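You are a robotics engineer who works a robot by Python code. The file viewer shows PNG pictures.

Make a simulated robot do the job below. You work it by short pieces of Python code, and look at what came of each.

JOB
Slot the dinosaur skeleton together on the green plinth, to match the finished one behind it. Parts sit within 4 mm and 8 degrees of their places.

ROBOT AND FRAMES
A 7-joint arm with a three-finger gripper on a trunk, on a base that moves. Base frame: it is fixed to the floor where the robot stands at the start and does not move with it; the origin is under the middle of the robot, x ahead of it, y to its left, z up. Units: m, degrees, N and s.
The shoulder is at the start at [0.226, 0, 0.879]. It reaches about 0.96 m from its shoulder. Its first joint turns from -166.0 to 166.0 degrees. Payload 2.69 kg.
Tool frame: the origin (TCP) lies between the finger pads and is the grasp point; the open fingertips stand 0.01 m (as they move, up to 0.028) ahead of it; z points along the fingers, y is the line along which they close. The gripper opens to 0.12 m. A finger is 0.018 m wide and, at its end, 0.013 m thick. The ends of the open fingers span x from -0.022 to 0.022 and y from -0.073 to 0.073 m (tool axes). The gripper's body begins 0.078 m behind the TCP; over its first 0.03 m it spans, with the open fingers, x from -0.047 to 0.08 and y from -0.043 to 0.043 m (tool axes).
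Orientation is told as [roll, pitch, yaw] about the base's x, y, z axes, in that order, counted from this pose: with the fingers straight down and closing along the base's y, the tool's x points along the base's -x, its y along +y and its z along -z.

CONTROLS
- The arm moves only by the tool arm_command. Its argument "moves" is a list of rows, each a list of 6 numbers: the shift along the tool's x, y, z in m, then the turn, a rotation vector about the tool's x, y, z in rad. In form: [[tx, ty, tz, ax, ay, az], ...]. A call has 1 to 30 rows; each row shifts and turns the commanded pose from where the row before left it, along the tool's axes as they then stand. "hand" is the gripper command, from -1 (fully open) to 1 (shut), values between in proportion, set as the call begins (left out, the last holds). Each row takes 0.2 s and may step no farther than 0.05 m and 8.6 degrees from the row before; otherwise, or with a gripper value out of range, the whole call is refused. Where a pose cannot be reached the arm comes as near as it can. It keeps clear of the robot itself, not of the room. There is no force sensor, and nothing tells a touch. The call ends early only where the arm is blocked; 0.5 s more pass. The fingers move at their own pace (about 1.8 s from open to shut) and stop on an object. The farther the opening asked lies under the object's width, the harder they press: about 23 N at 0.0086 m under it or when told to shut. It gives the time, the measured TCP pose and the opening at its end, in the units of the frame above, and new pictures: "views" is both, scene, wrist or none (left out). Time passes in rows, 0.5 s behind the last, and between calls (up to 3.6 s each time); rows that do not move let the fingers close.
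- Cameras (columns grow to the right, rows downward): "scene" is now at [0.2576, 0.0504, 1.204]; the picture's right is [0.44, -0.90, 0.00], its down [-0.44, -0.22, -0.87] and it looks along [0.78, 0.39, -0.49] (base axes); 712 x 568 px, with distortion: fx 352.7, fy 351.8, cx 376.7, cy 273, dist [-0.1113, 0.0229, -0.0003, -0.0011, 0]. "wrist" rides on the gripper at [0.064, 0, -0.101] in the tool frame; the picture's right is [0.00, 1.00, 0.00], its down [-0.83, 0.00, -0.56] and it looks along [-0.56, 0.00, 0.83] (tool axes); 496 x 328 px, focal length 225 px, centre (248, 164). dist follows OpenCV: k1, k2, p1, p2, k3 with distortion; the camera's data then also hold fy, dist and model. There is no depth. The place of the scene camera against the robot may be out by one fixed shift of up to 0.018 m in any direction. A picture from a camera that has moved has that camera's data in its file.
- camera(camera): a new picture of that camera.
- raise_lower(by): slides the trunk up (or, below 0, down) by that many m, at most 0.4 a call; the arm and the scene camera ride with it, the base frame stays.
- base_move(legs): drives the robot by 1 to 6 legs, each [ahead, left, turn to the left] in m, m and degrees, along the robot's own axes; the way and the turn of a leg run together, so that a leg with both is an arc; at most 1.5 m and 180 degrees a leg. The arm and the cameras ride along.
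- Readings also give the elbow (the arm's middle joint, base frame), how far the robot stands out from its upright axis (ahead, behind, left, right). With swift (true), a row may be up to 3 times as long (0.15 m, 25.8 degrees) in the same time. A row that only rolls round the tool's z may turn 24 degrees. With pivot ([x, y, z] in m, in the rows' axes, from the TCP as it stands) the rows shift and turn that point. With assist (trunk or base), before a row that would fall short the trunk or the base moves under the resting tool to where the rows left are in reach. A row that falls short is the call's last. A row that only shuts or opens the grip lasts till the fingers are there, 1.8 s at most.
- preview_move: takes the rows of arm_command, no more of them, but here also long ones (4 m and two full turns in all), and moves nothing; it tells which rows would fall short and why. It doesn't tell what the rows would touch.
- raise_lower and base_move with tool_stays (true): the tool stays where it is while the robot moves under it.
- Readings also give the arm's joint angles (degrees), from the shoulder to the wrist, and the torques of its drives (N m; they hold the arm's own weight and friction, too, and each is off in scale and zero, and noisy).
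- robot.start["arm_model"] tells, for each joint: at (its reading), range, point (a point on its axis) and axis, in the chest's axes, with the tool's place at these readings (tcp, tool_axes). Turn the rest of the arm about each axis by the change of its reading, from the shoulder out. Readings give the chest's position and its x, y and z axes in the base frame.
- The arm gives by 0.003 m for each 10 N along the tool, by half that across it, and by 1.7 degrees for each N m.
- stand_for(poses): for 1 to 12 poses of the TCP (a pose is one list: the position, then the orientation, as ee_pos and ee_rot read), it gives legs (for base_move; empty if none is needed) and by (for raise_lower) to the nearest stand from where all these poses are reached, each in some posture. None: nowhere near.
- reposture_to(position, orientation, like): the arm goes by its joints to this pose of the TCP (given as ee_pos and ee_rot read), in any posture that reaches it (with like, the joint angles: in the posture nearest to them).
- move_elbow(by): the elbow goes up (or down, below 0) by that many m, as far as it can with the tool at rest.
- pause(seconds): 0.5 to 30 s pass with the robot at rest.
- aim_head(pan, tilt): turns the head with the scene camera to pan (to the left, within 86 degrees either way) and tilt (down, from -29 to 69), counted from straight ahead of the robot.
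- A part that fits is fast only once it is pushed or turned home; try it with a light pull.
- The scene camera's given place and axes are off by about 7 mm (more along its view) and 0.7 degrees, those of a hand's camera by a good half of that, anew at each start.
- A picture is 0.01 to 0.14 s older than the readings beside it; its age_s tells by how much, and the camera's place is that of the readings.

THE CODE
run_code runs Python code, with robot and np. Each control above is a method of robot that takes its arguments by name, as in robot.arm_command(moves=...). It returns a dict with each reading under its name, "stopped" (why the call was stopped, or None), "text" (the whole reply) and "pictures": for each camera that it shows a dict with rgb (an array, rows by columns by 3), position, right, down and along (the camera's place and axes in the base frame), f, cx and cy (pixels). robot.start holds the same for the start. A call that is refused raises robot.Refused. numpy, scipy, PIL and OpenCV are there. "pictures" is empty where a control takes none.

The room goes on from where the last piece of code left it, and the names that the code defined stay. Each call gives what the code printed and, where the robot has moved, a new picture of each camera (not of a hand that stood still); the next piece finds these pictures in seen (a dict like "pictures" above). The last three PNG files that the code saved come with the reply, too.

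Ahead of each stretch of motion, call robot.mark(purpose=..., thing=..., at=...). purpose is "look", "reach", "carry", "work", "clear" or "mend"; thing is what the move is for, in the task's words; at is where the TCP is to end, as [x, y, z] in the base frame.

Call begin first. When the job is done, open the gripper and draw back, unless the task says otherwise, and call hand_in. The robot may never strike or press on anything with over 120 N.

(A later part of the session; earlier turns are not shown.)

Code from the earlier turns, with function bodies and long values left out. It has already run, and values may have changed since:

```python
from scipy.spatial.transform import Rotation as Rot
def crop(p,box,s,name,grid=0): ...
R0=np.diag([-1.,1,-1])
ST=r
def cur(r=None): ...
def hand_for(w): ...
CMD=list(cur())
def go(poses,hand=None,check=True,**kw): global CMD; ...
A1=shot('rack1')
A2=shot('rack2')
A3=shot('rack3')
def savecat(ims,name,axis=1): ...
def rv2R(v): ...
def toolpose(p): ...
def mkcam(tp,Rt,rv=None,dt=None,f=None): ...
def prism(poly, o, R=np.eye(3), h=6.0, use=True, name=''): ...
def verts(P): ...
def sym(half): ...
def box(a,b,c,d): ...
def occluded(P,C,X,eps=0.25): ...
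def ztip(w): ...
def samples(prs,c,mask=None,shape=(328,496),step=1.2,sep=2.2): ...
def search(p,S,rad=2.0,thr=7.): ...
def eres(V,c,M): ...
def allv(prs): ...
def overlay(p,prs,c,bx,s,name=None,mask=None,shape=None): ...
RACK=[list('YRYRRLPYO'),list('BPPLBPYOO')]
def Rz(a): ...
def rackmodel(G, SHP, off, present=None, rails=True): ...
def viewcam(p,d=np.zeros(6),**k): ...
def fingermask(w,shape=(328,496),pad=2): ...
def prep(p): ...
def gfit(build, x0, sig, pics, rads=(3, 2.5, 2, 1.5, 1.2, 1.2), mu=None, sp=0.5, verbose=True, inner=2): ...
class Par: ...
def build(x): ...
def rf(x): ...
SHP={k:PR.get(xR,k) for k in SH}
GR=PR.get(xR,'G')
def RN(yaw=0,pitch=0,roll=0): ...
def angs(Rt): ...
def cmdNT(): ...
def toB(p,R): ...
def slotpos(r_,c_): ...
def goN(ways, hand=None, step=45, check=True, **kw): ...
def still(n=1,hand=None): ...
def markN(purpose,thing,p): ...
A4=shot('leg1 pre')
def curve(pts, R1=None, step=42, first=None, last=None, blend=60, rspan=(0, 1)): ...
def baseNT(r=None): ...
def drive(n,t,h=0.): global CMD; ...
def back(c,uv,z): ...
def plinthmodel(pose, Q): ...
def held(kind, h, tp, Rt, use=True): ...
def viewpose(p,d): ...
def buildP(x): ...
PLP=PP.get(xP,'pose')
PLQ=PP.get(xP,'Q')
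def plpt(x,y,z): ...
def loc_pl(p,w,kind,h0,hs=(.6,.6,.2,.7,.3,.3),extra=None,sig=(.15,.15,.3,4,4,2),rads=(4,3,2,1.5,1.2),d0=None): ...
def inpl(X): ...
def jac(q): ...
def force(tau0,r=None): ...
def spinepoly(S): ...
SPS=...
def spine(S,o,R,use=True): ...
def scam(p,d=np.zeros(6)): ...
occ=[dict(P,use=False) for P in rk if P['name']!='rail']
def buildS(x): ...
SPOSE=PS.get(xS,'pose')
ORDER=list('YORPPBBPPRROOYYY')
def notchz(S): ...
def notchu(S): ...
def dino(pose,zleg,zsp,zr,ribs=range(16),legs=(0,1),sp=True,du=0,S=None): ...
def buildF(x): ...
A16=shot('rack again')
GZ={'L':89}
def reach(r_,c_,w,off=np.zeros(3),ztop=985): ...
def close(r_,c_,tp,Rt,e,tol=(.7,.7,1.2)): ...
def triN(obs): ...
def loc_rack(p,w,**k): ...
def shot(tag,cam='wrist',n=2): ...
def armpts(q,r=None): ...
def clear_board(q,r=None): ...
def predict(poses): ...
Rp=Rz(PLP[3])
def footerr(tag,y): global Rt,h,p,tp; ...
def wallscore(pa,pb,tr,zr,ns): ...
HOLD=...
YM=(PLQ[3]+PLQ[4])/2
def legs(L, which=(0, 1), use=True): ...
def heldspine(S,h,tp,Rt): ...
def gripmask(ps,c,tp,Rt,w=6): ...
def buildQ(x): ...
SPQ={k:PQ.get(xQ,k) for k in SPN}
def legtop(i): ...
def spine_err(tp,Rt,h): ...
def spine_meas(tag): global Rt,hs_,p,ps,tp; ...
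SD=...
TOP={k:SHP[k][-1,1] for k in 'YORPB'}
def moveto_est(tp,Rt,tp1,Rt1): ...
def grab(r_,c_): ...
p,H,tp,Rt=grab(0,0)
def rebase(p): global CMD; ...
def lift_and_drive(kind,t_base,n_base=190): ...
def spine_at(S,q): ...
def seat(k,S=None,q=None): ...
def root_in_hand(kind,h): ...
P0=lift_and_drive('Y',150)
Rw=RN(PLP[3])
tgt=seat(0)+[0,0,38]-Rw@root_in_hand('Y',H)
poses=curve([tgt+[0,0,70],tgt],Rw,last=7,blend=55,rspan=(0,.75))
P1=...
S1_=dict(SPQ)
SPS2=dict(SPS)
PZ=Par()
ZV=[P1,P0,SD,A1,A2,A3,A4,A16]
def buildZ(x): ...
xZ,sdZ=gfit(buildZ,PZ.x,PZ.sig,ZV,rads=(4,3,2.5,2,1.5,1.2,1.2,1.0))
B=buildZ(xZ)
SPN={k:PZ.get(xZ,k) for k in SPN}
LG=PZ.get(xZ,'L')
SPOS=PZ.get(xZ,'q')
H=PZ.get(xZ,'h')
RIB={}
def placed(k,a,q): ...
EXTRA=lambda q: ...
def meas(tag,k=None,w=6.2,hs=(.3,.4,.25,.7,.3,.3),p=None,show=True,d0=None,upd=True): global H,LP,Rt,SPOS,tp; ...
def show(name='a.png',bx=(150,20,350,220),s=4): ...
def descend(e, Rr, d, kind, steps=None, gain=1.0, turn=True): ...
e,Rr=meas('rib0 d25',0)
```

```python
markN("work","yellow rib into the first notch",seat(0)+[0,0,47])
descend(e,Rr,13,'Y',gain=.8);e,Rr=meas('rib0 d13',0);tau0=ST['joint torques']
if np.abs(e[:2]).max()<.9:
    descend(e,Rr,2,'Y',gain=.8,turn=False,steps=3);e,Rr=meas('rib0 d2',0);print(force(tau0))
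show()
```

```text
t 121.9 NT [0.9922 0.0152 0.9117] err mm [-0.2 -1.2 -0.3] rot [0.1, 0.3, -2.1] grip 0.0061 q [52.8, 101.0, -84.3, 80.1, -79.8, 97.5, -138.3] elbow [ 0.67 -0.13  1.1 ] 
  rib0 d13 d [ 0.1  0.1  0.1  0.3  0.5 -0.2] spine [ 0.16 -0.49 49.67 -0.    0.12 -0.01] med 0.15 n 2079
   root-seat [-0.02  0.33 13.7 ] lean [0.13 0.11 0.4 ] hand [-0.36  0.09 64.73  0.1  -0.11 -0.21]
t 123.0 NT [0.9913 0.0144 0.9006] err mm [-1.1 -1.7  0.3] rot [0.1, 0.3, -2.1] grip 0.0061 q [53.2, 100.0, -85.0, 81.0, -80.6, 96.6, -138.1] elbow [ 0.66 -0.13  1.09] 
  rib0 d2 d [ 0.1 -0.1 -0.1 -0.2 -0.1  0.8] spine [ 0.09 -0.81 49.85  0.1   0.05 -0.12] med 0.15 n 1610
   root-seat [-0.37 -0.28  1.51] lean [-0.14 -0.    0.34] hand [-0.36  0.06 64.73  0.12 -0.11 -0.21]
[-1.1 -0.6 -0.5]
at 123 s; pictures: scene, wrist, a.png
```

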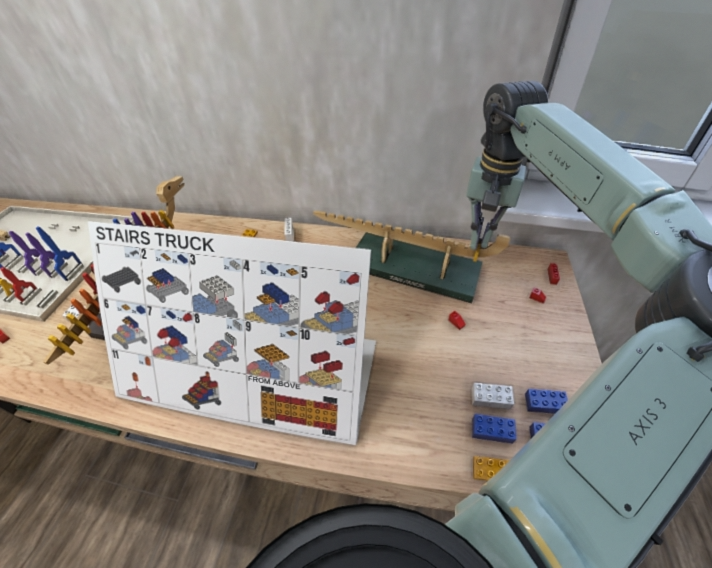

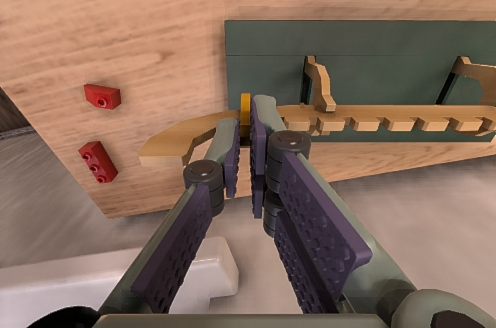

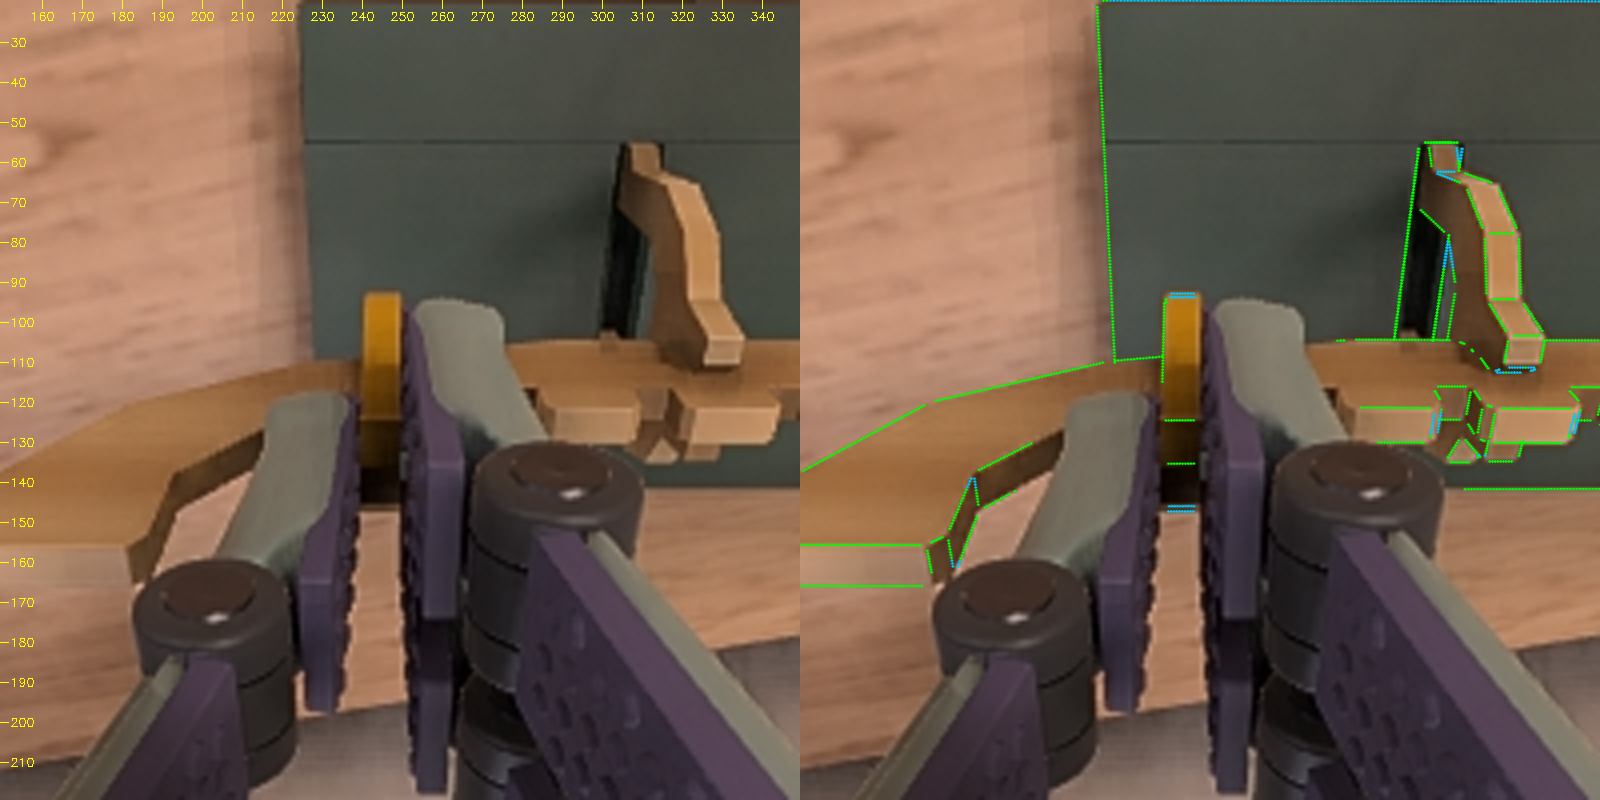

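```python
markN("clear","yellow rib on the spine",[940,170,1040])
still(1,hand=hand_for(0.0093));RIB[0]=np.zeros(3)
meas('rib0 open',None,w=9.3);show(bx=(190,70,310,190),s=6)
```

```text
t 123.6 NT [0.9917 0.0148 0.9006] err mm [-0.7 -1.3  0.3] rot [0.1, 0.3, -2.1] grip 0.01 q [53.1, 100.0, -85.1, 80.8, -80.6, 96.6, -138.1] elbow [ 0.66 -0.13  1.09] 
  rib0 open d [ 0.2 -0.1 -0.  -0.2 -0.2  0.8] spine [ 0.07 -0.53 49.8   0.03 -0.02 -0.04] med 0.14 n 1674
   ribs lean,side,dz: {0: [0.2, 0.0, 0.1]}
at 124 s; pictures: scene, wrist, a.png
```

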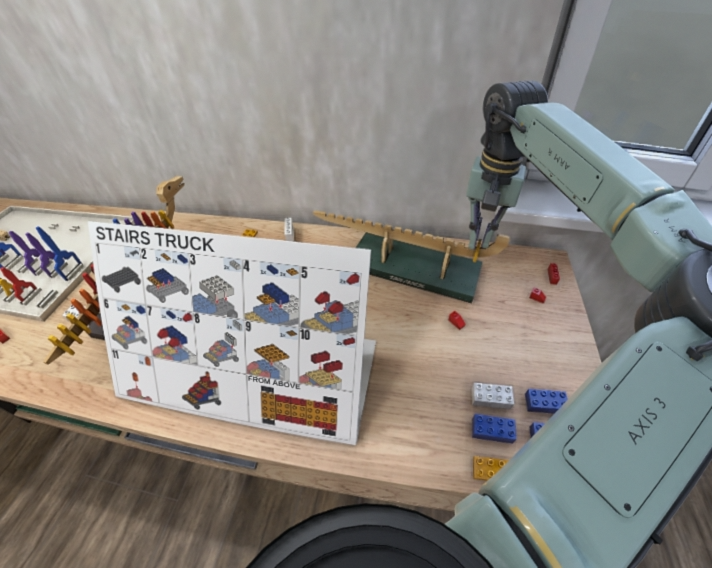

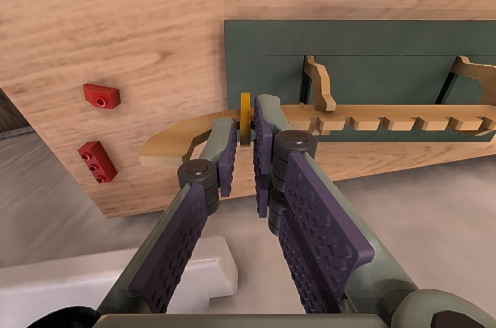

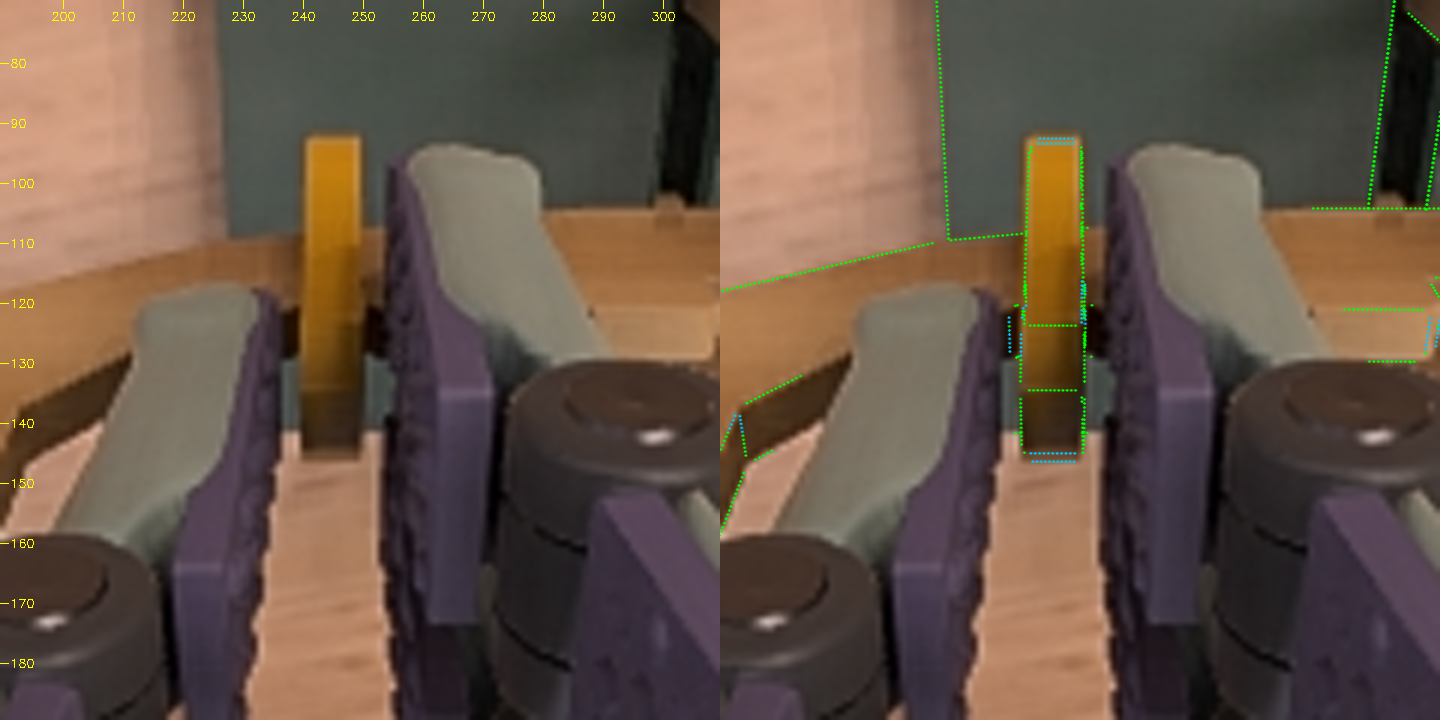

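```python
def retreat(up,k):
    cp,cR=cmdNT();b=baseNT();zs=np.linspace(0,up,max(2,int(np.ceil(up/9)))+1)[1:];zs[0]*=.6
    first=[toB(cp+[0,0,z],cR) for z in zs]
    global CMD
    sv=CMD;CMD=list(first[-1]);z1=max(cp[2]+up+45,1000)
    rest=curve([[cp[0],cp[1],z1],[b[0]+735,b[1]+45,max(1045,z1+10)]],RN(-4),first=16,blend=50,rspan=(.2,1));CMD=sv
    go(first+rest);meas('after %s'%k,None,w=ST['grip_width']*1000)
def fetch(r_,c_,t_base=920):
    global tp,Rt,H
    k=RACK[r_][c_];g=slotpos(r_,c_)+[0,0,GZ[k]]
    markN("reach",NAME[k]+" rib in the tray",g)
    drive(190,t_base);rebase(shot('at rack'))
    poses=curve([[g[0],g[1],max(985,g[2]+95)],g+[0,0,14]],RN(GR[3]),last=7,blend=55,rspan=(0,.7))
    assert predict(poses)>110
    go(poses,hand=hand_for(.022));p=shot('pre');tp,Rt=loc_rack(p,22);e=Rt.T@(slotpos(r_,c_)-tp);print('part in tool',e.round(2),angs(Rt).round(2))
    assert np.abs(e-[0,0,GZ[k]+14]).max()<6
    a=angs(Rt)-[0,0,GR[3]];R1=RN(GR[3]) if np.abs(a).max()>.35 else Rt
    c1,R1=moveto_est(tp,Rt,g,R1);go([toB(c1+[0,0,5],R1),toB(c1,R1)],check=False)
    p,H,tp,Rt=grab(r_,c_);savecat([crop(p,(200,40,290,200),5,'b.png',10),overlay(p,*p['B'],(200,40,290,200),5,mask=p['mask'])],'b.png')
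    assert 0.005<ST['grip_width']<0.007
NAME=dict(Y='yellow',O='orange',R='red',P='purple',B='blue')
retreat(22,0);show(bx=(100,60,340,200),s=3)
fetch(0,8,960)
```

```text
t 126.2 NT [0.9311 0.1749 1.0457] err mm [ 0.2 -0.9  0.7] rot [0.1, 0.1, 6.3] grip 0.01 q [43.0, 112.5, -74.2, 86.4, -67.5, 106.1, -125.4] elbow [ 0.69 -0.07  1.17] 
  after 0 d [-0.  -0.   0.  -0.2  1.2  0.2] spine [ 0.04 -0.71 49.68 -0.06  0.07 -0.03] med 0.15 n 1040
   ribs lean,side,dz: {0: [0.1, -0.2, -0.0]}
t 132.9 base [189.1 969.1   0.8] tool [ 923.7 1015.8 1048. ] vs [ 921.4 1017.7 1045. ] ang [ 0.1  0.1 -4.3] [ 0.    0.   -3.99] grip 0.01 
predicted q [  9. 105. -93. 101. -76.  84. -89.] elbow [ 762.  952. 1116.] least distance of arm axis to board 245
t 135.8 NT [0.7936 1.3102 0.8548] err mm [ 1.2 -1.1  1.1] rot [0.2, 0.1, 10.2] grip 0.0219 q [9.7, 102.4, -90.6, 100.5, -77.8, 87.0, -88.5] elbow [0.77 0.95 1.1 ] 
rack fit d [ 0.01  0.07 -0.04 -0.28  0.31 -2.06] n 3120 med 0.16
part in tool [ 0.46 -0.23 92.44] [ 0.24  0.13 -0.16]
t 136.5 NT [0.7929 1.3113 0.8401] err mm [ 1.1 -0.1  0.2] rot [0.2, 0.2, 10.1] grip 0.0219 q [9.5, 101.4, -91.8, 100.9, -78.9, 85.9, -88.1] elbow [0.77 0.95 1.1 ] 
t 137.7 NT [0.7929 1.3113 0.8401] err mm [ 1.1 -0.1  0.2] rot [0.2, 0.1, 10.2] grip 0.0059 q [9.5, 101.5, -91.8, 100.9, -78.9, 85.9, -88.1] elbow [0.77 0.95 1.1 ] 
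in hand [-0.68 -0.83 78.5   0.22 -0.03 -0.2 ] shift in rack [ 0.1   0.36  0.    0.13  0.11 -0.  ] med 0.17 grip 0.0059
at 138 s; pictures: scene, wrist, a.png, b.png
```

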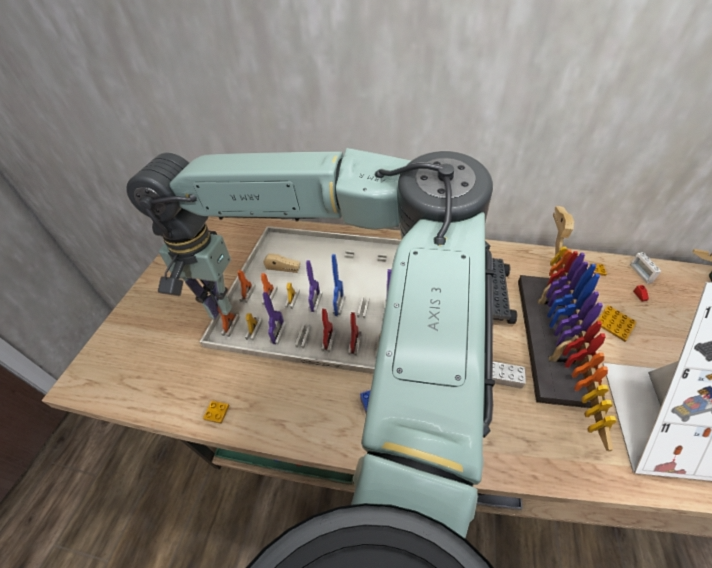

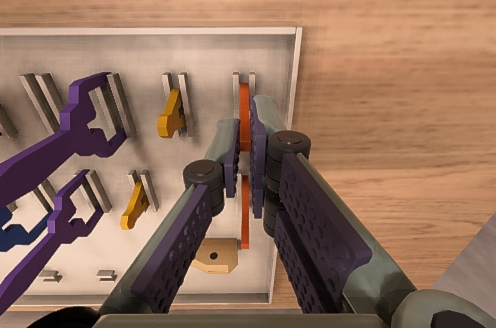

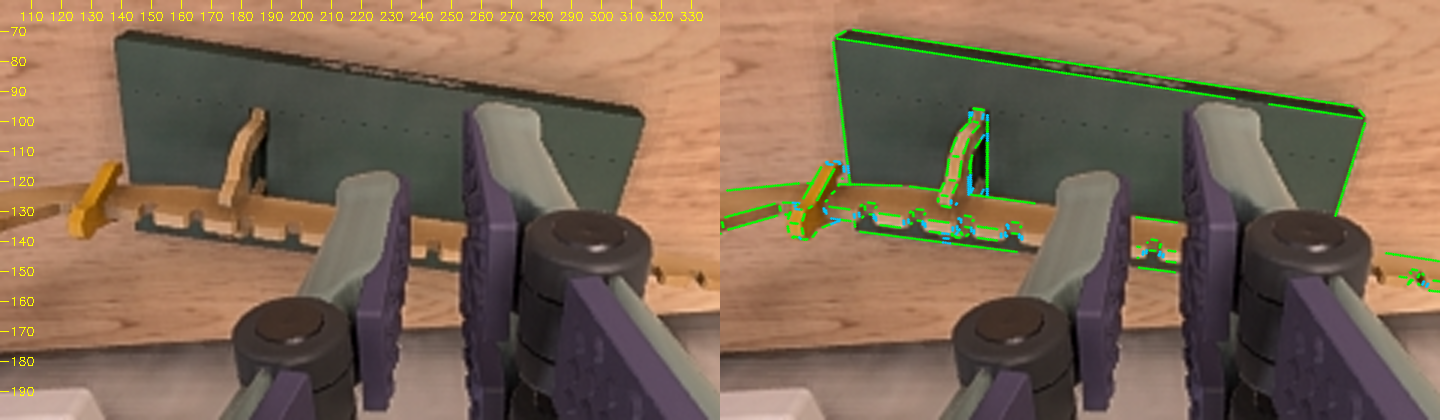

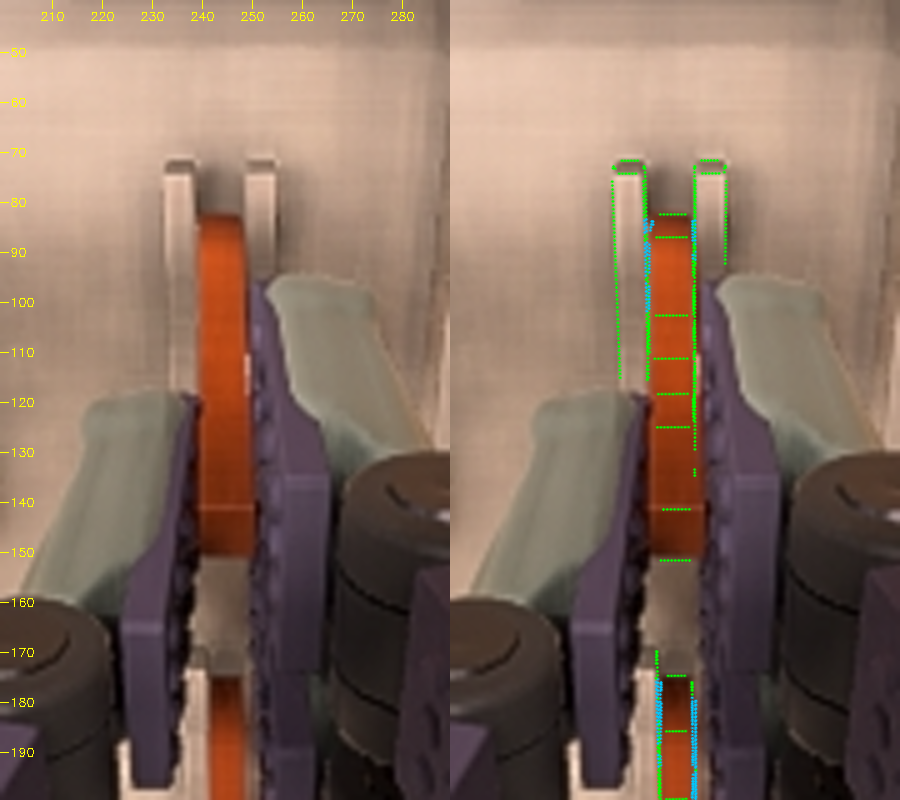

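```python
def overlap(k):
    kind=ORDER[k];tip=notchz(SPN)[k]+H[2]-27.4-SHP[kind][0,1]
    return max([0]+[notchz(SPN)[j]+TOP[ORDER[j]]-SHP[ORDER[j]][0,1]-tip for j in (k-1,k+1) if j in RIB])
def bring(k,t_base=150,n_base=190):
    kind=ORDER[k];markN("carry","%s rib to notch %d of the spine"%(NAME[kind],k+1),seat(k)+[0,0,GZ[kind]-SHP[kind][0,1]])
    lift_and_drive(kind,t_base,n_base);return approach(k)
def approach(k):
    kind=ORDER[k];d1=max(28,overlap(k)+8);Rw=RN(PLP[3]);tgt=seat(k)+[0,0,d1]-Rw@root_in_hand(kind,H)
    poses=curve([tgt+[0,0,min(70,cmdNT()[0][2]-tgt[2]-5)],tgt],Rw,last=6,blend=50,rspan=(0,.75))
    assert predict(poses)>105
    go(poses);print('overlap with neighbour',round(overlap(k),1),'board',round(clear_board(ST['joint angles'])));return meas('rib%d over'%k,k)
def insert(k,e,Rr,dend=1.5):
    kind=ORDER[k];markN("work","%s rib into notch %d"%(NAME[kind],k+1),seat(k)+[0,0,GZ[kind]-SHP[kind][0,1]])
    assert meas.med<.22 and np.abs(e[:2]).max()<6
    descend(e,Rr,14.5,kind,gain=.85);e,Rr=meas('rib%d mouth'%k,k);tau0=ST['joint torques']
    if np.abs(e[:2]).max()>1.1:
        descend(e,Rr,13,kind,gain=.8,turn=False);e,Rr=meas('rib%d mouth2'%k,k)
    assert np.abs(e[:2]).max()<1.1 and meas.med<.22
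    descend(e,Rr,dend,kind,gain=.8,turn=False,steps=3);e,Rr=meas('rib%d in'%k,k);print('   force',force(tau0))
    return e,Rr
e,Rr=bring(1);e,Rr=insert(1,e,Rr);show(bx=(170,60,330,200),s=5)
```

```text
t 140.8 NT [0.9289 1.0128 1.054 ] err mm [-0.2 -1.  -2.6] rot [-0.1, 0.1, 10.3] grip 0.0059 q [40.9, 109.1, -70.1, 84.0, -71.7, 110.7, -129.2] elbow [0.69 0.78 1.15] 
t 147.3 base [184.4 150.4   0. ] tool [ 929.5  188.6 1054.1] vs [ 929.7  190.  1056.6] ang [ 0.1  0.1 -1. ] [ 0.    0.   -0.61] grip 0.0059 
predicted q [  49.   99.  -79.   76.  -84.  103. -140.] elbow [ 670.  -95. 1086.] least distance of arm axis to board 235
t 149.2 NT [0.9962 0.0381 0.9331] err mm [-1.   1.2  1. ] rot [0.1, -0.1, -2.2] grip 0.0059 q [49.7, 101.4, -82.0, 75.7, -80.8, 100.5, -139.6] elbow [ 0.67 -0.09  1.1 ] 
overlap with neighbour 4.5 board 250
  rib1 over d [-0.1 -0.2 -0.1  0.   0.3 -0.9] spine [-0.03 -0.49 49.56 -0.04  0.06 -0.09] med 0.14 n 1820
   ribs lean,side,dz: {0: [0.4, 0.1, -0.2]}
   root-seat [-1.67  0.61 29.64] lean [-0.42 -0.37  0.16] hand [-0.62 -0.56 78.55  0.43 -0.14 -0.18]
t 150.3 NT [0.9988 0.0357 0.9173] err mm [ 0.1 -0.   0.4] rot [0.6, 0.3, -2.2] grip 0.0059 q [49.7, 99.9, -82.8, 75.5, -81.5, 99.3, -140.1] elbow [ 0.67 -0.1   1.09] 
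  rib1 mouth d [ 0.   0.  -0.   0.7 -0.8  0.3] spine [ 0.1  -0.69 49.53 -0.1   0.22 -0.02] med 0.13 n 2318
   ribs lean,side,dz: {0: [0.5, 0.1, -0.6]}
   root-seat [ 1.6 -0.2 13. ] lean [ 0.36 -0.12  0.13] hand [-0.61 -0.5  78.58  0.26 -0.24 -0.16]
t 150.8 NT [0.9975 0.0365 0.9169] err mm [ 0.1  0.4 -0. ] rot [0.6, 0.2, -2.2] grip 0.0059 q [49.9, 100.0, -82.7, 76.0, -81.5, 99.2, -139.8] elbow [ 0.67 -0.1   1.09] 
  rib1 mouth2 d [ 0.1 -0.1 -0.1  0.5 -0.9  0.4] spine [-0.05 -0.48 49.46 -0.05  0.06 -0.06] med 0.16 n 1800
   ribs lean,side,dz: {0: [0.3, -0.1, -0.3]}
   root-seat [ 0.28 -0.02 13.1 ] lean [ 0.39 -0.25  0.07] hand [-0.63 -0.45 78.6   0.18 -0.3  -0.15]
t 151.7 NT [0.9967 0.0371 0.9068] err mm [-0.5  0.9  1.5] rot [0.6, 0.2, -2.2] grip 0.0059 q [50.4, 99.2, -83.3, 77.1, -82.0, 98.4, -139.4] elbow [ 0.67 -0.1   1.08] 
  rib1 in d [ 0.  -0.1  0.   0.2 -1.2 -0.4] spine [-0.32 -0.59 49.65 -0.14 -0.39 -0.47] med 0.17 n 1828
   ribs lean,side,dz: {0: [0.4, -0.3, 0.0]}
   root-seat [-0.06 -0.19  2.1 ] lean [0.56 0.19 0.56] hand [-0.65 -0.42 78.6   0.14 -0.32 -0.14]
   force [-0.4 -0.2  0.9]
at 152 s; pictures: scene, wrist, a.png
```

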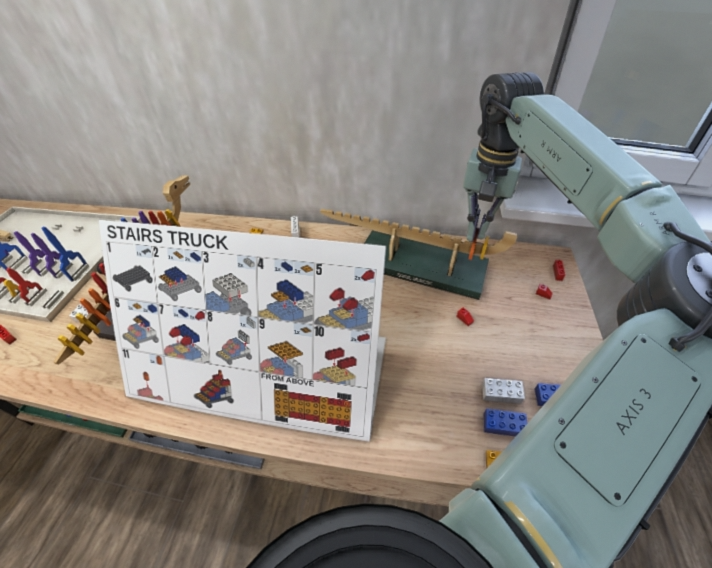

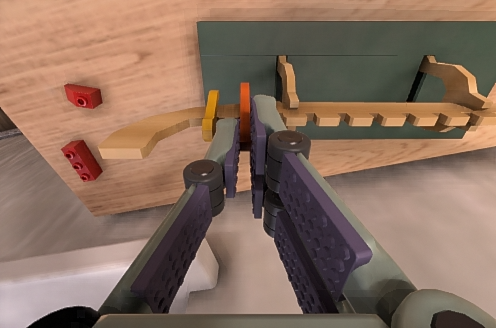

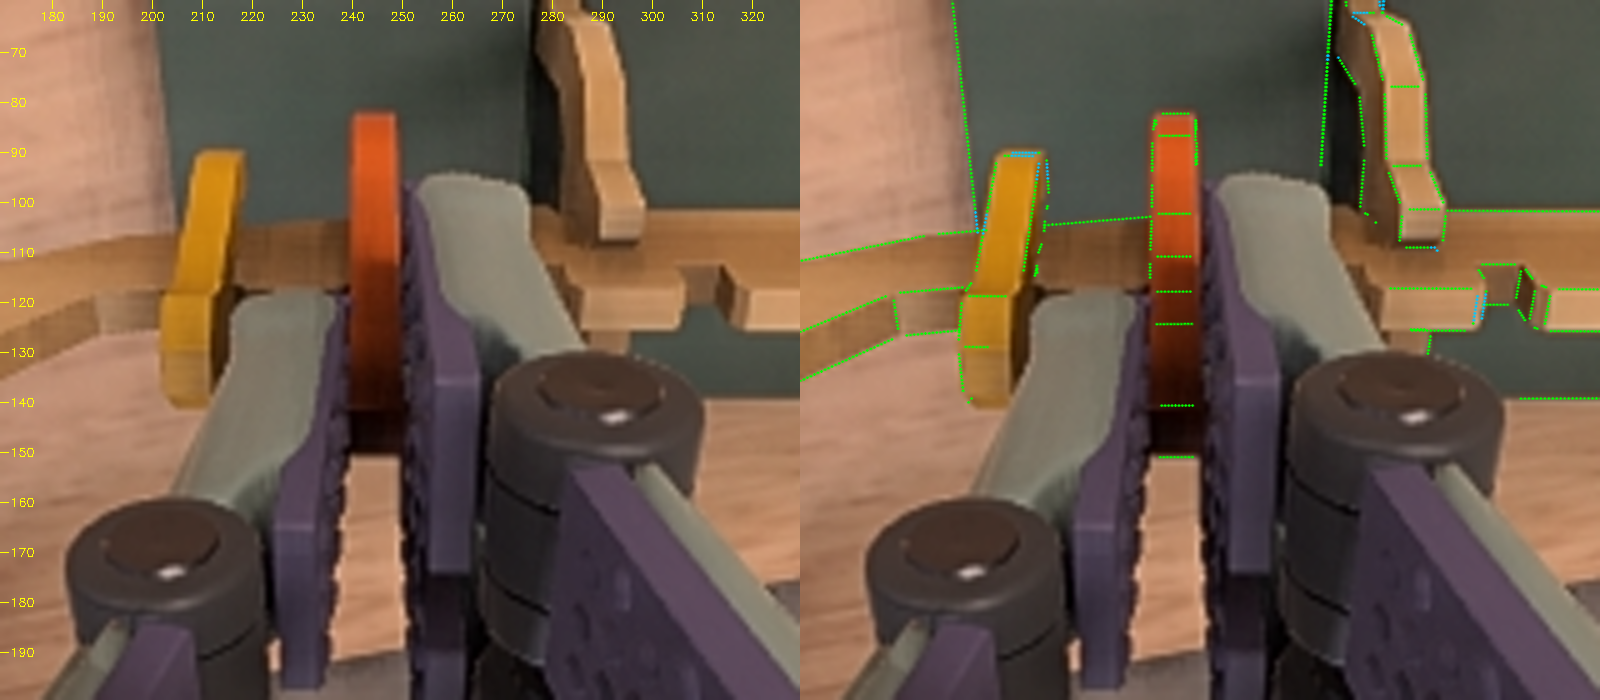

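```python
def descend(e,Rr,d,kind,steps=None,gain=1.,turn=True):
    cp,cR=cmdNT();dR=np.eye(3)
    if turn:
        a=np.array(Rr)*(np.abs(Rr)>.7)*.7;dR=Rp@rv2R(-a)@Rp.T
    r=Rt@root_in_hand(kind,H);c1=cp-Rp@[e[0]*gain,e[1]*gain,e[2]-d]+(r-dR@r);D=e[2]-d
    n=steps or max(1,int(np.ceil(abs(D)/5)));fr=1-(1-np.arange(1,n+1)/n)**1.25
    if n>1: fr[0]*=.6
    return go([toB(c1+[0,0,D*(1-f)],dR@cR) for f in fr],check=False)
def release(k,e):
    kind=ORDER[k];assert -1<e[2]<3.5 and np.abs(e[:2]).max()<1.2
    markN("clear",NAME[kind]+" rib on the spine",[925,190,1045])
    up=TOP[kind]-(H[2]-27.4)+8;up=max(up,overlap(k)+8)
    still(1,hand=hand_for(0.0092));RIB[k]=np.array([0,0,0.])
    meas('rib%d open'%k,None,w=ST['grip_width']*1000);show('c.png',bx=(170,50,330,210),s=4)
    assert abs(RIB[k][2])<2.5
    retreat(up,k);show(bx=(60,40,440,220),s=2.2)
release(1,e);fetch(0,1,930)
```

```text
t 152.7 NT [0.9967 0.0371 0.9068] err mm [-0.5  0.9  1.5] rot [0.6, 0.2, -2.2] grip 0.0099 q [50.4, 99.2, -83.3, 77.1, -82.0, 98.4, -139.4] elbow [ 0.67 -0.1   1.08] 
  rib1 open d [-0.  -0.1 -0.1 -0.2 -1.1 -0.3] spine [-0.1  -0.24 49.59 -0.14 -0.05 -0.23] med 0.14 n 1890
   ribs lean,side,dz: {0: [-0.5, -0.1, -0.4], 1: [0.4, 0.0, -0.4]}
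t 155.1 NT [0.9166 0.1961 1.0477] err mm [-2.8  0.5  2.7] rot [0.1, -0.4, 6.4] grip 0.0099 q [42.8, 111.2, -72.3, 87.6, -68.7, 107.0, -124.4] elbow [ 0.68 -0.05  1.16] 
  after 1 d [-0.1 -0.   0.1 -0.1 -0.   0.1] spine [-0.03 -0.55 49.61 -0.15  0.2  -0.17] med 0.17 n 1016
   ribs lean,side,dz: {0: [-0.4, -0.1, -0.5], 1: [0.3, 0.1, -0.2]}
t 161.4 base [190.  928.6   0.2] tool [ 921.4  977.1 1046.4] vs [ 922.5  978.2 1045. ] ang [ 0.1 -0.1 -3.8] [ 0.    0.   -3.71] grip 0.0099 
predicted q [  59.   98.  -80.  126.  -77.   93. -111.] elbow [ 631.  645. 1080.] least distance of arm axis to board 155
t 163.5 NT [0.7939 0.9673 0.8743] err mm [1.3 0.4 1.1] rot [-0.2, 0.2, 10.5] grip 0.0218 q [58.5, 97.4, -80.3, 126.3, -78.3, 93.5, -110.8] elbow [0.64 0.65 1.08] 
rack fit d [ 0.1   0.06  0.08 -0.63 -0.69 -1.58] n 3356 med 0.15
part in tool [  1.14   0.59 111.88] [0.01 0.06 0.18]
t 164.3 NT [0.7927 0.9669 0.8597] err mm [ 1.4 -0.6  0.4] rot [-0.2, 0.2, 10.5] grip 0.0218 q [58.7, 96.4, -82.0, 127.1, -80.1, 92.5, -110.6] elbow [0.63 0.64 1.07] 
t 165.5 NT [0.7926 0.967  0.8597] err mm [ 1.3 -0.5  0.4] rot [-0.2, 0.2, 10.5] grip 0.0061 q [58.7, 96.4, -82.0, 127.2, -80.0, 92.5, -110.6] elbow [0.63 0.64 1.07] 
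in hand [-0.34  0.64 97.88 -0.59  0.13  0.14] shift in rack [-0.26 -0.17  0.01  0.62  0.17  0.04] med 0.14 grip 0.0061
at 166 s; pictures: scene, wrist, c.png, a.png, b.png
```

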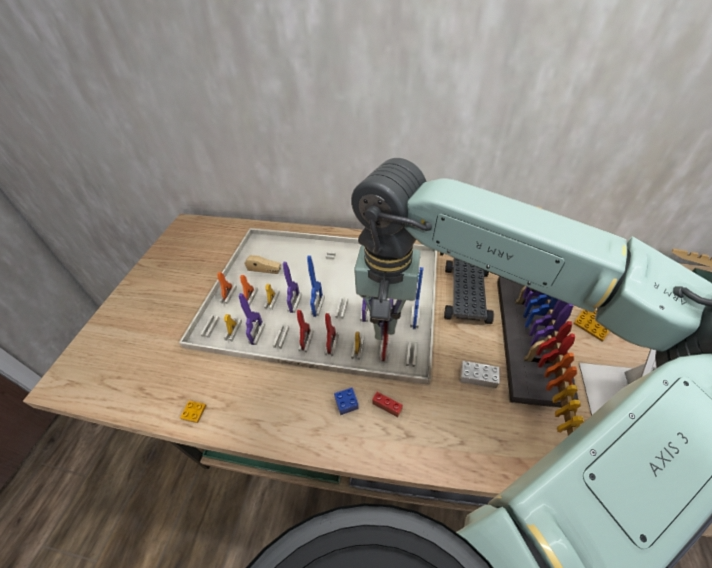

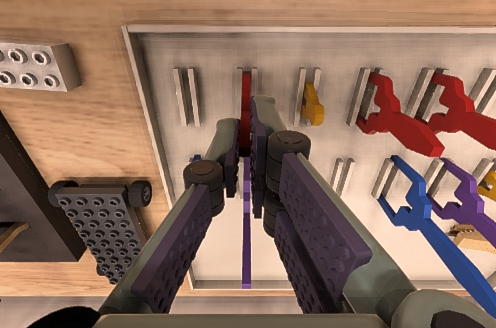

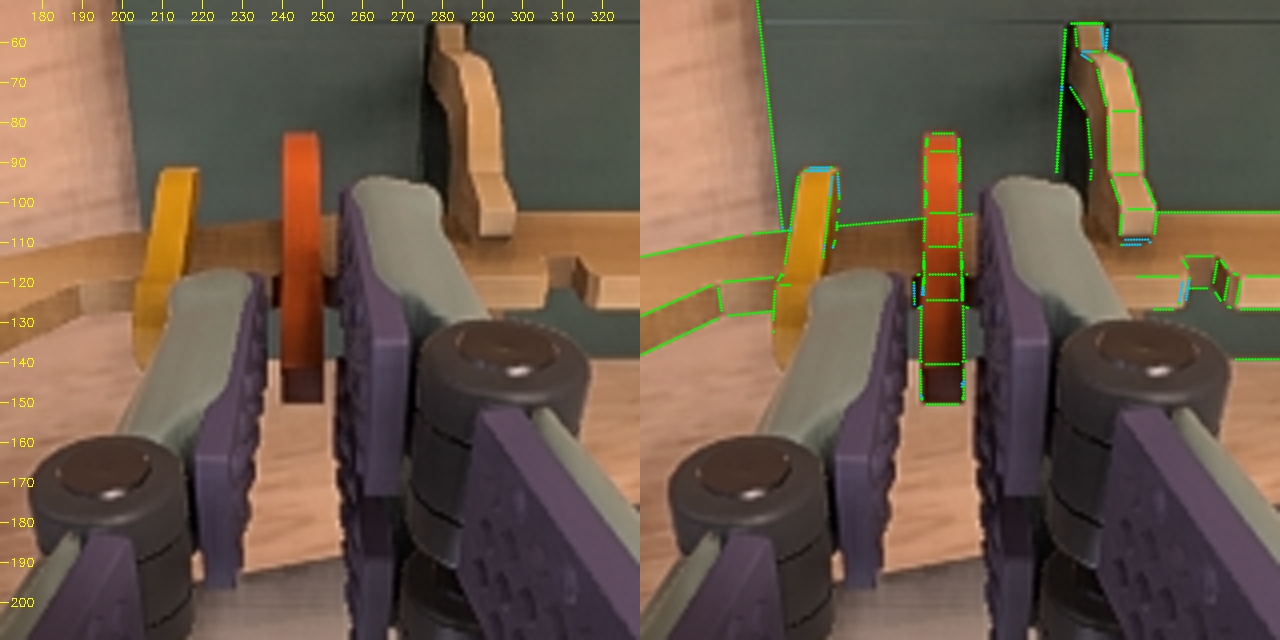

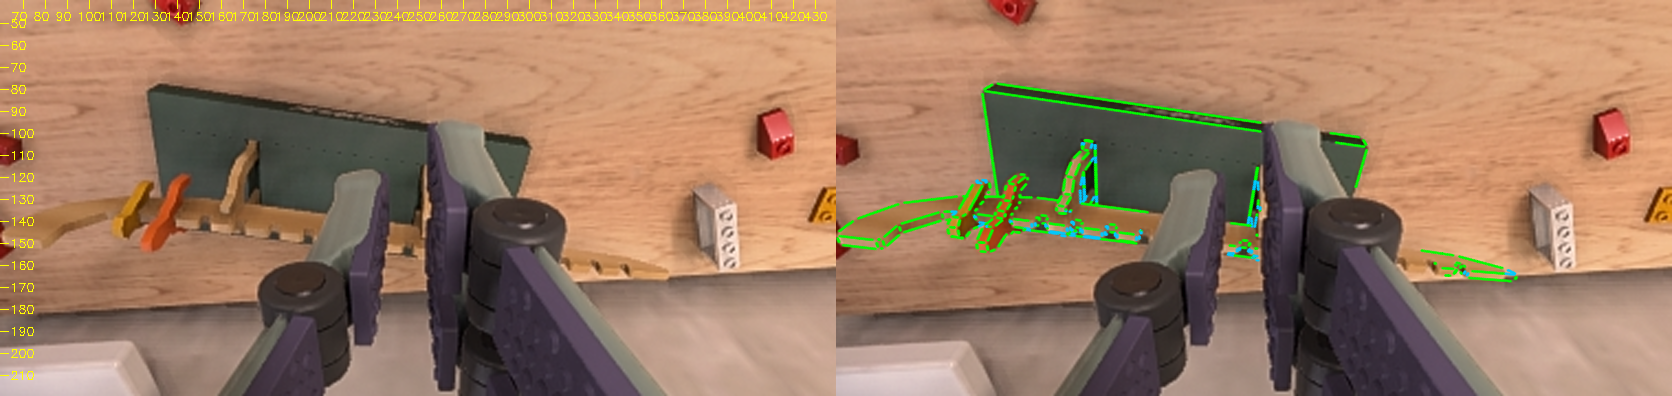

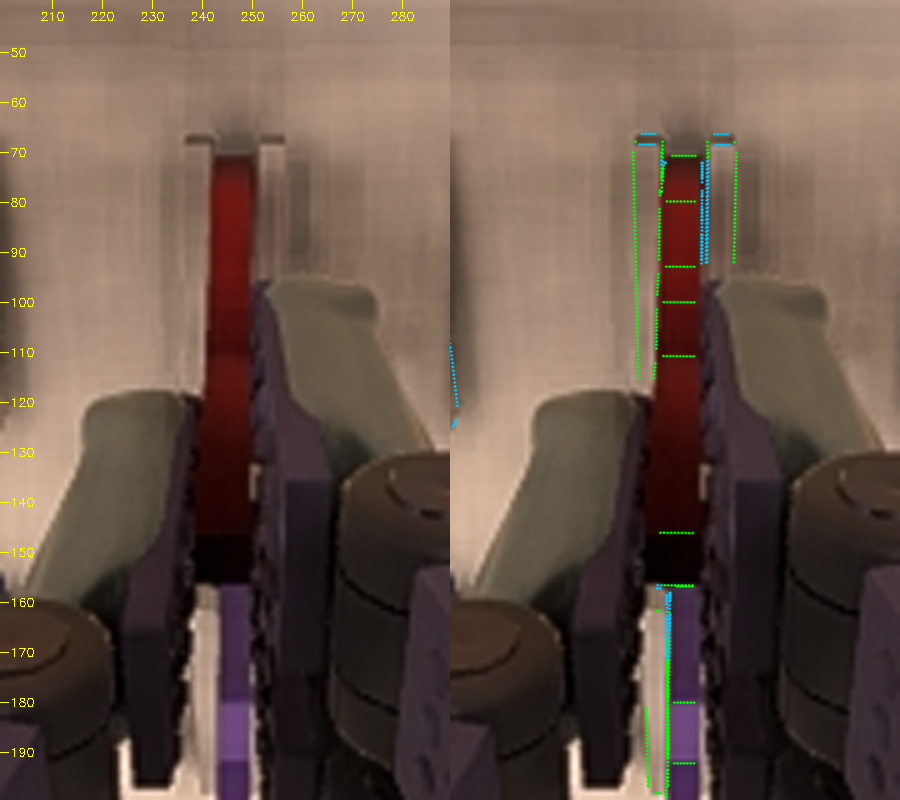

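```python
def bring(k,t_base=150,n_base=190):
    kind=ORDER[k];markN("carry","%s rib to notch %d of the spine"%(NAME[kind],k+1),seat(k)+[0,0,GZ[kind]-SHP[kind][0,1]])
    p=lift_and_drive(kind,t_base,n_base);meas('carry',k,p=p,hs=(.3,.8,.25,1,.3,.3));assert 0.005<ST['grip_width']<0.007
    return approach(k)
e,Rr=bring(2);e,Rr=insert(2,e,Rr);show(bx=(170,50,330,200),s=5)
```

```text
t 167.8 NT [0.9287 0.9701 1.0771] err mm [-1.3 -3.4  1.1] rot [-0.2, 0.2, 10.6] grip 0.0061 q [41.0, 112.2, -71.0, 82.6, -69.0, 110.5, -130.6] elbow [0.69 0.74 1.18] 
t 174.1 base [182.8 148.1  -0.8] tool [ 924.4  173.4 1075.9] vs [ 925.3  175.5 1076. ] ang [-0.2 -0.1 -1.3] [ 0.    0.   -1.16] grip 0.0061 
  carry d [-0.   0.1  0.  -1.4  0.5 -0.4] spine [-0.11 -0.6  49.58 -0.1   0.29 -0.12] med 0.14 n 1039
   ribs lean,side,dz: {0: [-0.3, -0.0, -0.5], 1: [0.1, -0.0, -0.1]}
   root-seat [-100.83   95.69  161.67] lean [ 0.25 -0.16 11.49] hand [-0.32  0.15 97.89 -0.25  0.11  0.08]
predicted q [  45.  101.  -81.   75.  -81.  101. -138.] elbow [ 679.  -88. 1103.] least distance of arm axis to board 244
t 175.9 NT [1.0015 0.058  0.9434] err mm [-0.5  0.1  0.9] rot [-0.1, 0.2, -2.1] grip 0.0061 q [45.3, 101.3, -81.4, 74.3, -81.2, 101.4, -137.5] elbow [ 0.68 -0.08  1.1 ] 
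overlap with neighbour 5.5 board 243
  rib2 over d [-0.   0.2 -0.   1.   0.2 -1.1] spine [ 0.12 -0.26 49.51  0.01  0.18 -0.11] med 0.16 n 2357
   ribs lean,side,dz: {0: [-0.3, 0.6, -0.7], 1: [0.0, 0.3, -0.0]}
   root-seat [-0.45 -0.65 28.86] lean [0.18 0.21 0.04] hand [-0.25  0.2  97.89 -0.28  0.12  0.08]
t 176.7 NT [1.0014 0.0589 0.9275] err mm [-1.   0.6 -0.6] rot [0.0, 0.2, -2.1] grip 0.0061 q [45.8, 100.1, -82.1, 75.8, -81.9, 100.1, -136.8] elbow [ 0.68 -0.09  1.1 ] 
  rib2 mouth d [ 0.1 -0.  -0.1  0.7 -0.  -0.9] spine [-0.09 -0.35 49.68  0.03  0.06 -0.14] med 0.15 n 1844
   ribs lean,side,dz: {0: [-0.1, 0.2, -0.7], 1: [0.3, 0.4, 0.2]}
   root-seat [-1.78 -0.03 13.  ] lean [0.17 0.16 0.12] hand [-0.21  0.05 97.89 -0.22  0.14  0.02]
t 177.2 NT [1.0031 0.0584 0.9268] err mm [-0.8  0.3 -1.3] rot [0.0, 0.2, -2.0] grip 0.0061 q [45.5, 100.1, -82.2, 75.1, -82.0, 100.2, -137.3] elbow [ 0.68 -0.09  1.09] 
  rib2 mouth2 d [-0.1  0.1  0.1  0.6  0.2 -1.9] spine [-0.07 -0.29 49.77  0.04  1.52  0.01] med 0.14 n 2479
   ribs lean,side,dz: {0: [-0.1, 0.5, -0.5], 1: [0.2, 0.6, 0.3]}
   root-seat [-0.11 -0.24 13.03] lean [ 0.16 -1.17  0.1 ] hand [-0.19  0.15 97.88 -0.25  0.16  0.02]
t 178.3 NT [1.0027 0.0588 0.917 ] err mm [-1.2  0.6  0.4] rot [-0.1, 0.1, -2.0] grip 0.0061 q [45.6, 99.3, -82.8, 75.6, -82.6, 99.3, -137.0] elbow [ 0.68 -0.09  1.09] 
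  rib2 in d [ 0.1  0.   0.1  1.2 -1.4  0.7] spine [ 0.6  -0.47 49.73 -0.09  0.7   0.39] med 0.15 n 2462
   ribs lean,side,dz: {0: [0.1, -0.2, -0.8], 1: [0.3, 0.5, 0.3]}
   root-seat [-0.21  0.12  1.93] lean [ 0.36 -0.34 -0.26] hand [-0.18  0.15 97.88 -0.28  0.17 -0.  ]
   force [-0.2 -0.1  0.9]
at 178 s; pictures: scene, wrist, a.png
```

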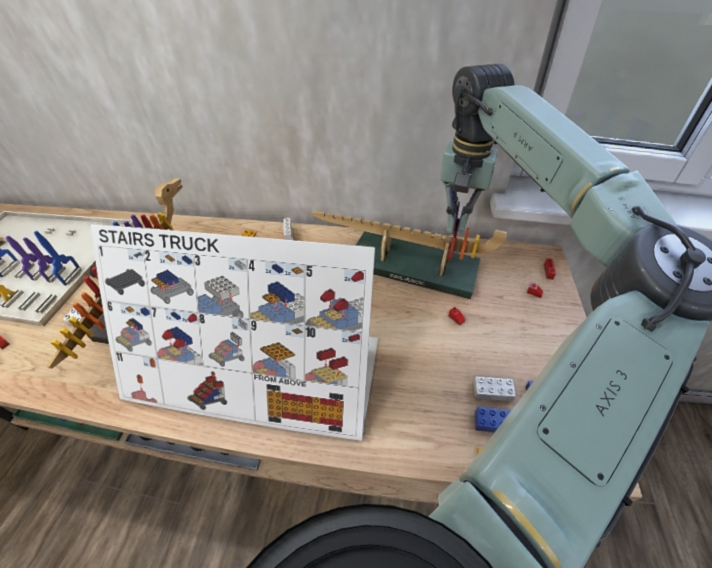

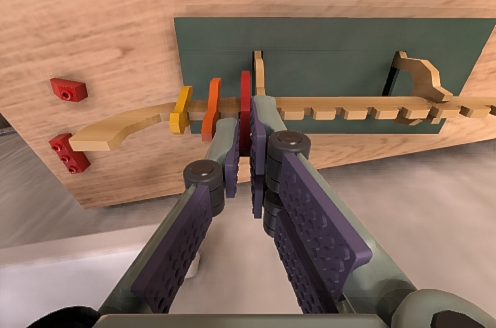

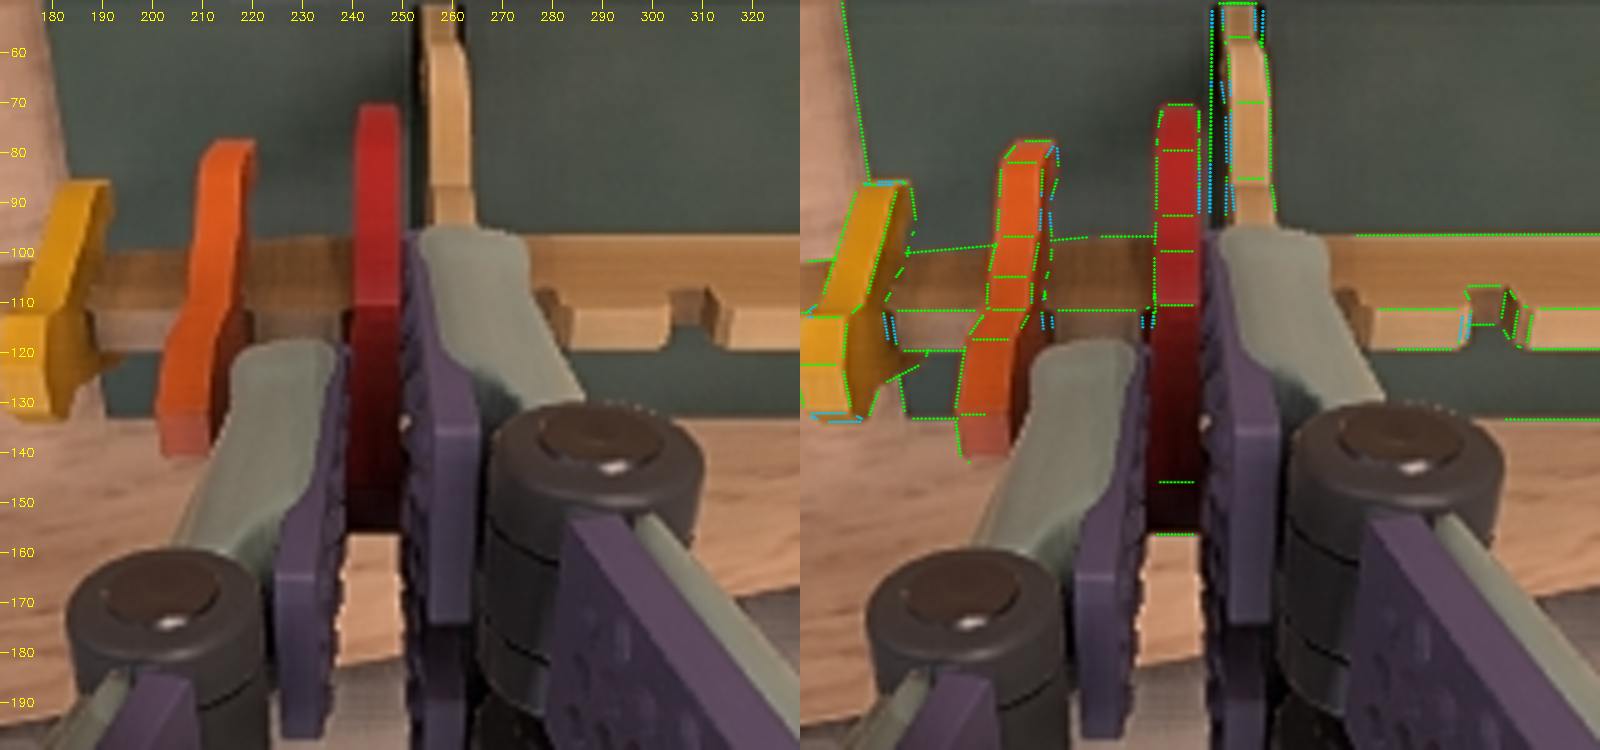

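```python
def insert(k,e,Rr,dend=1.3):
    kind=ORDER[k];markN("work","%s rib into notch %d"%(NAME[kind],k+1),seat(k)+[0,0,GZ[kind]-SHP[kind][0,1]])
    assert meas.med<.23 and np.abs(e[:2]).max()<6
    if overlap(k)+3>e[2]-8 and abs(e[1])>.9 or overlap(k)>14 and abs(e[1])>.9:
        descend(e,Rr,max(overlap(k)+3,17),kind,gain=.9);e,Rr=meas('rib%d over2'%k,k)
    if e[2]>20:
        descend(e,Rr,17,kind,gain=.85);e,Rr=meas('rib%d mouth'%k,k)
    tau0=ST['joint torques']
    if abs(e[0])>2 or abs(e[1])>1.4:
        descend(e,Rr,15.5,kind,gain=.9,turn=False);e,Rr=meas('rib%d mouth2'%k,k)
    assert abs(e[0])<2 and abs(e[1])<1.4 and meas.med<.23
    cp,cR=cmdNT();c1=cp-Rp@[e[0]*.9,e[1]*.9,e[2]-dend];D=e[2]-dend
    go([toB(c1+[0,0,D*f],cR) for f in (.9,.62,.3,0)],check=False)
    e,Rr=meas('rib%d in'%k,k);print('   force',force(tau0))
    return e,Rr
release(2,e);fetch(1,1,930)
```

```text
t 179.0 NT [1.0027 0.0588 0.9169] err mm [-1.2  0.5  0.3] rot [0.0, 0.1, -2.0] grip 0.0099 q [45.6, 99.3, -82.8, 75.7, -82.6, 99.3, -137.0] elbow [ 0.68 -0.09  1.09] 
  rib2 open d [ 0.1  0.   0.1  1.3 -1.4  0.7] spine [ 0.35 -0.39 49.59 -0.02  0.27  0.11] med 0.18 n 2611
   ribs lean,side,dz: {0: [0.2, -0.0, -0.8], 1: [0.4, 0.3, 0.2], 2: [-0.1, -0.1, -0.2]}
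t 181.5 NT [0.9181 0.1969 1.0438] err mm [ 0.3  3.6 -1.2] rot [-0.1, -0.3, 6.1] grip 0.0099 q [40.3, 110.0, -72.5, 87.6, -70.1, 107.2, -123.0] elbow [ 0.69 -0.05  1.16] 
  after 2 d [ 0.  -0.  -0.1  0.3  0.3 -0.4] spine [ 0.25 -0.82 49.56 -0.03  0.3   0.06] med 0.16 n 1151
   ribs lean,side,dz: {0: [0.1, -0.1, -0.6], 1: [0.3, 0.1, 0.0], 2: [0.0, 0.2, -0.0]}
t 187.7 base [184.8 924.2   0.7] tool [ 921.7  992.2 1043.6] vs [ 921.1  988.4 1045. ] ang [ 0.1 -0.1 -3.1] [ 0.    0.   -2.56] grip 0.0099 
predicted q [  51.   98.  -81.  109.  -80.   96. -120.] elbow [ 670.  674. 1082.] least distance of arm axis to board 137
t 189.3 NT [0.8765 0.9653 0.8919] err mm [-1.3 -1.6  0.3] rot [0.1, 0.2, 10.3] grip 0.022 q [51.0, 97.6, -80.5, 109.3, -79.5, 96.2, -119.6] elbow [0.67 0.67 1.08] 
rack fit d [ 0.12  0.06 -0.02  1.19 -1.43 -0.5 ] n 2317 med 0.17
part in tool [ -1.93   2.16 129.66] [ 0.33  0.07 -0.02]
t 190.0 NT [0.8785 0.9691 0.8786] err mm [-1.1 -0.7  0.2] rot [0.2, 0.1, 10.2] grip 0.022 q [50.4, 96.7, -81.9, 109.4, -80.7, 95.1, -119.2] elbow [0.67 0.67 1.07] 
t 191.0 NT [0.8785 0.9691 0.8785] err mm [-1.1 -0.7  0.1] rot [0.1, 0.0, 10.2] grip 0.0059 q [50.4, 96.7, -81.9, 109.4, -80.8, 95.2, -119.1] elbow [0.67 0.67 1.07] 
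in hand [  0.04  -2.21 116.05   1.38  -0.01   0.  ] shift in rack [-0.19  0.26  0.01 -1.02  0.07 -0.07] med 0.16 grip 0.0059
at 191 s; pictures: scene, wrist, c.png, a.png, b.png
```

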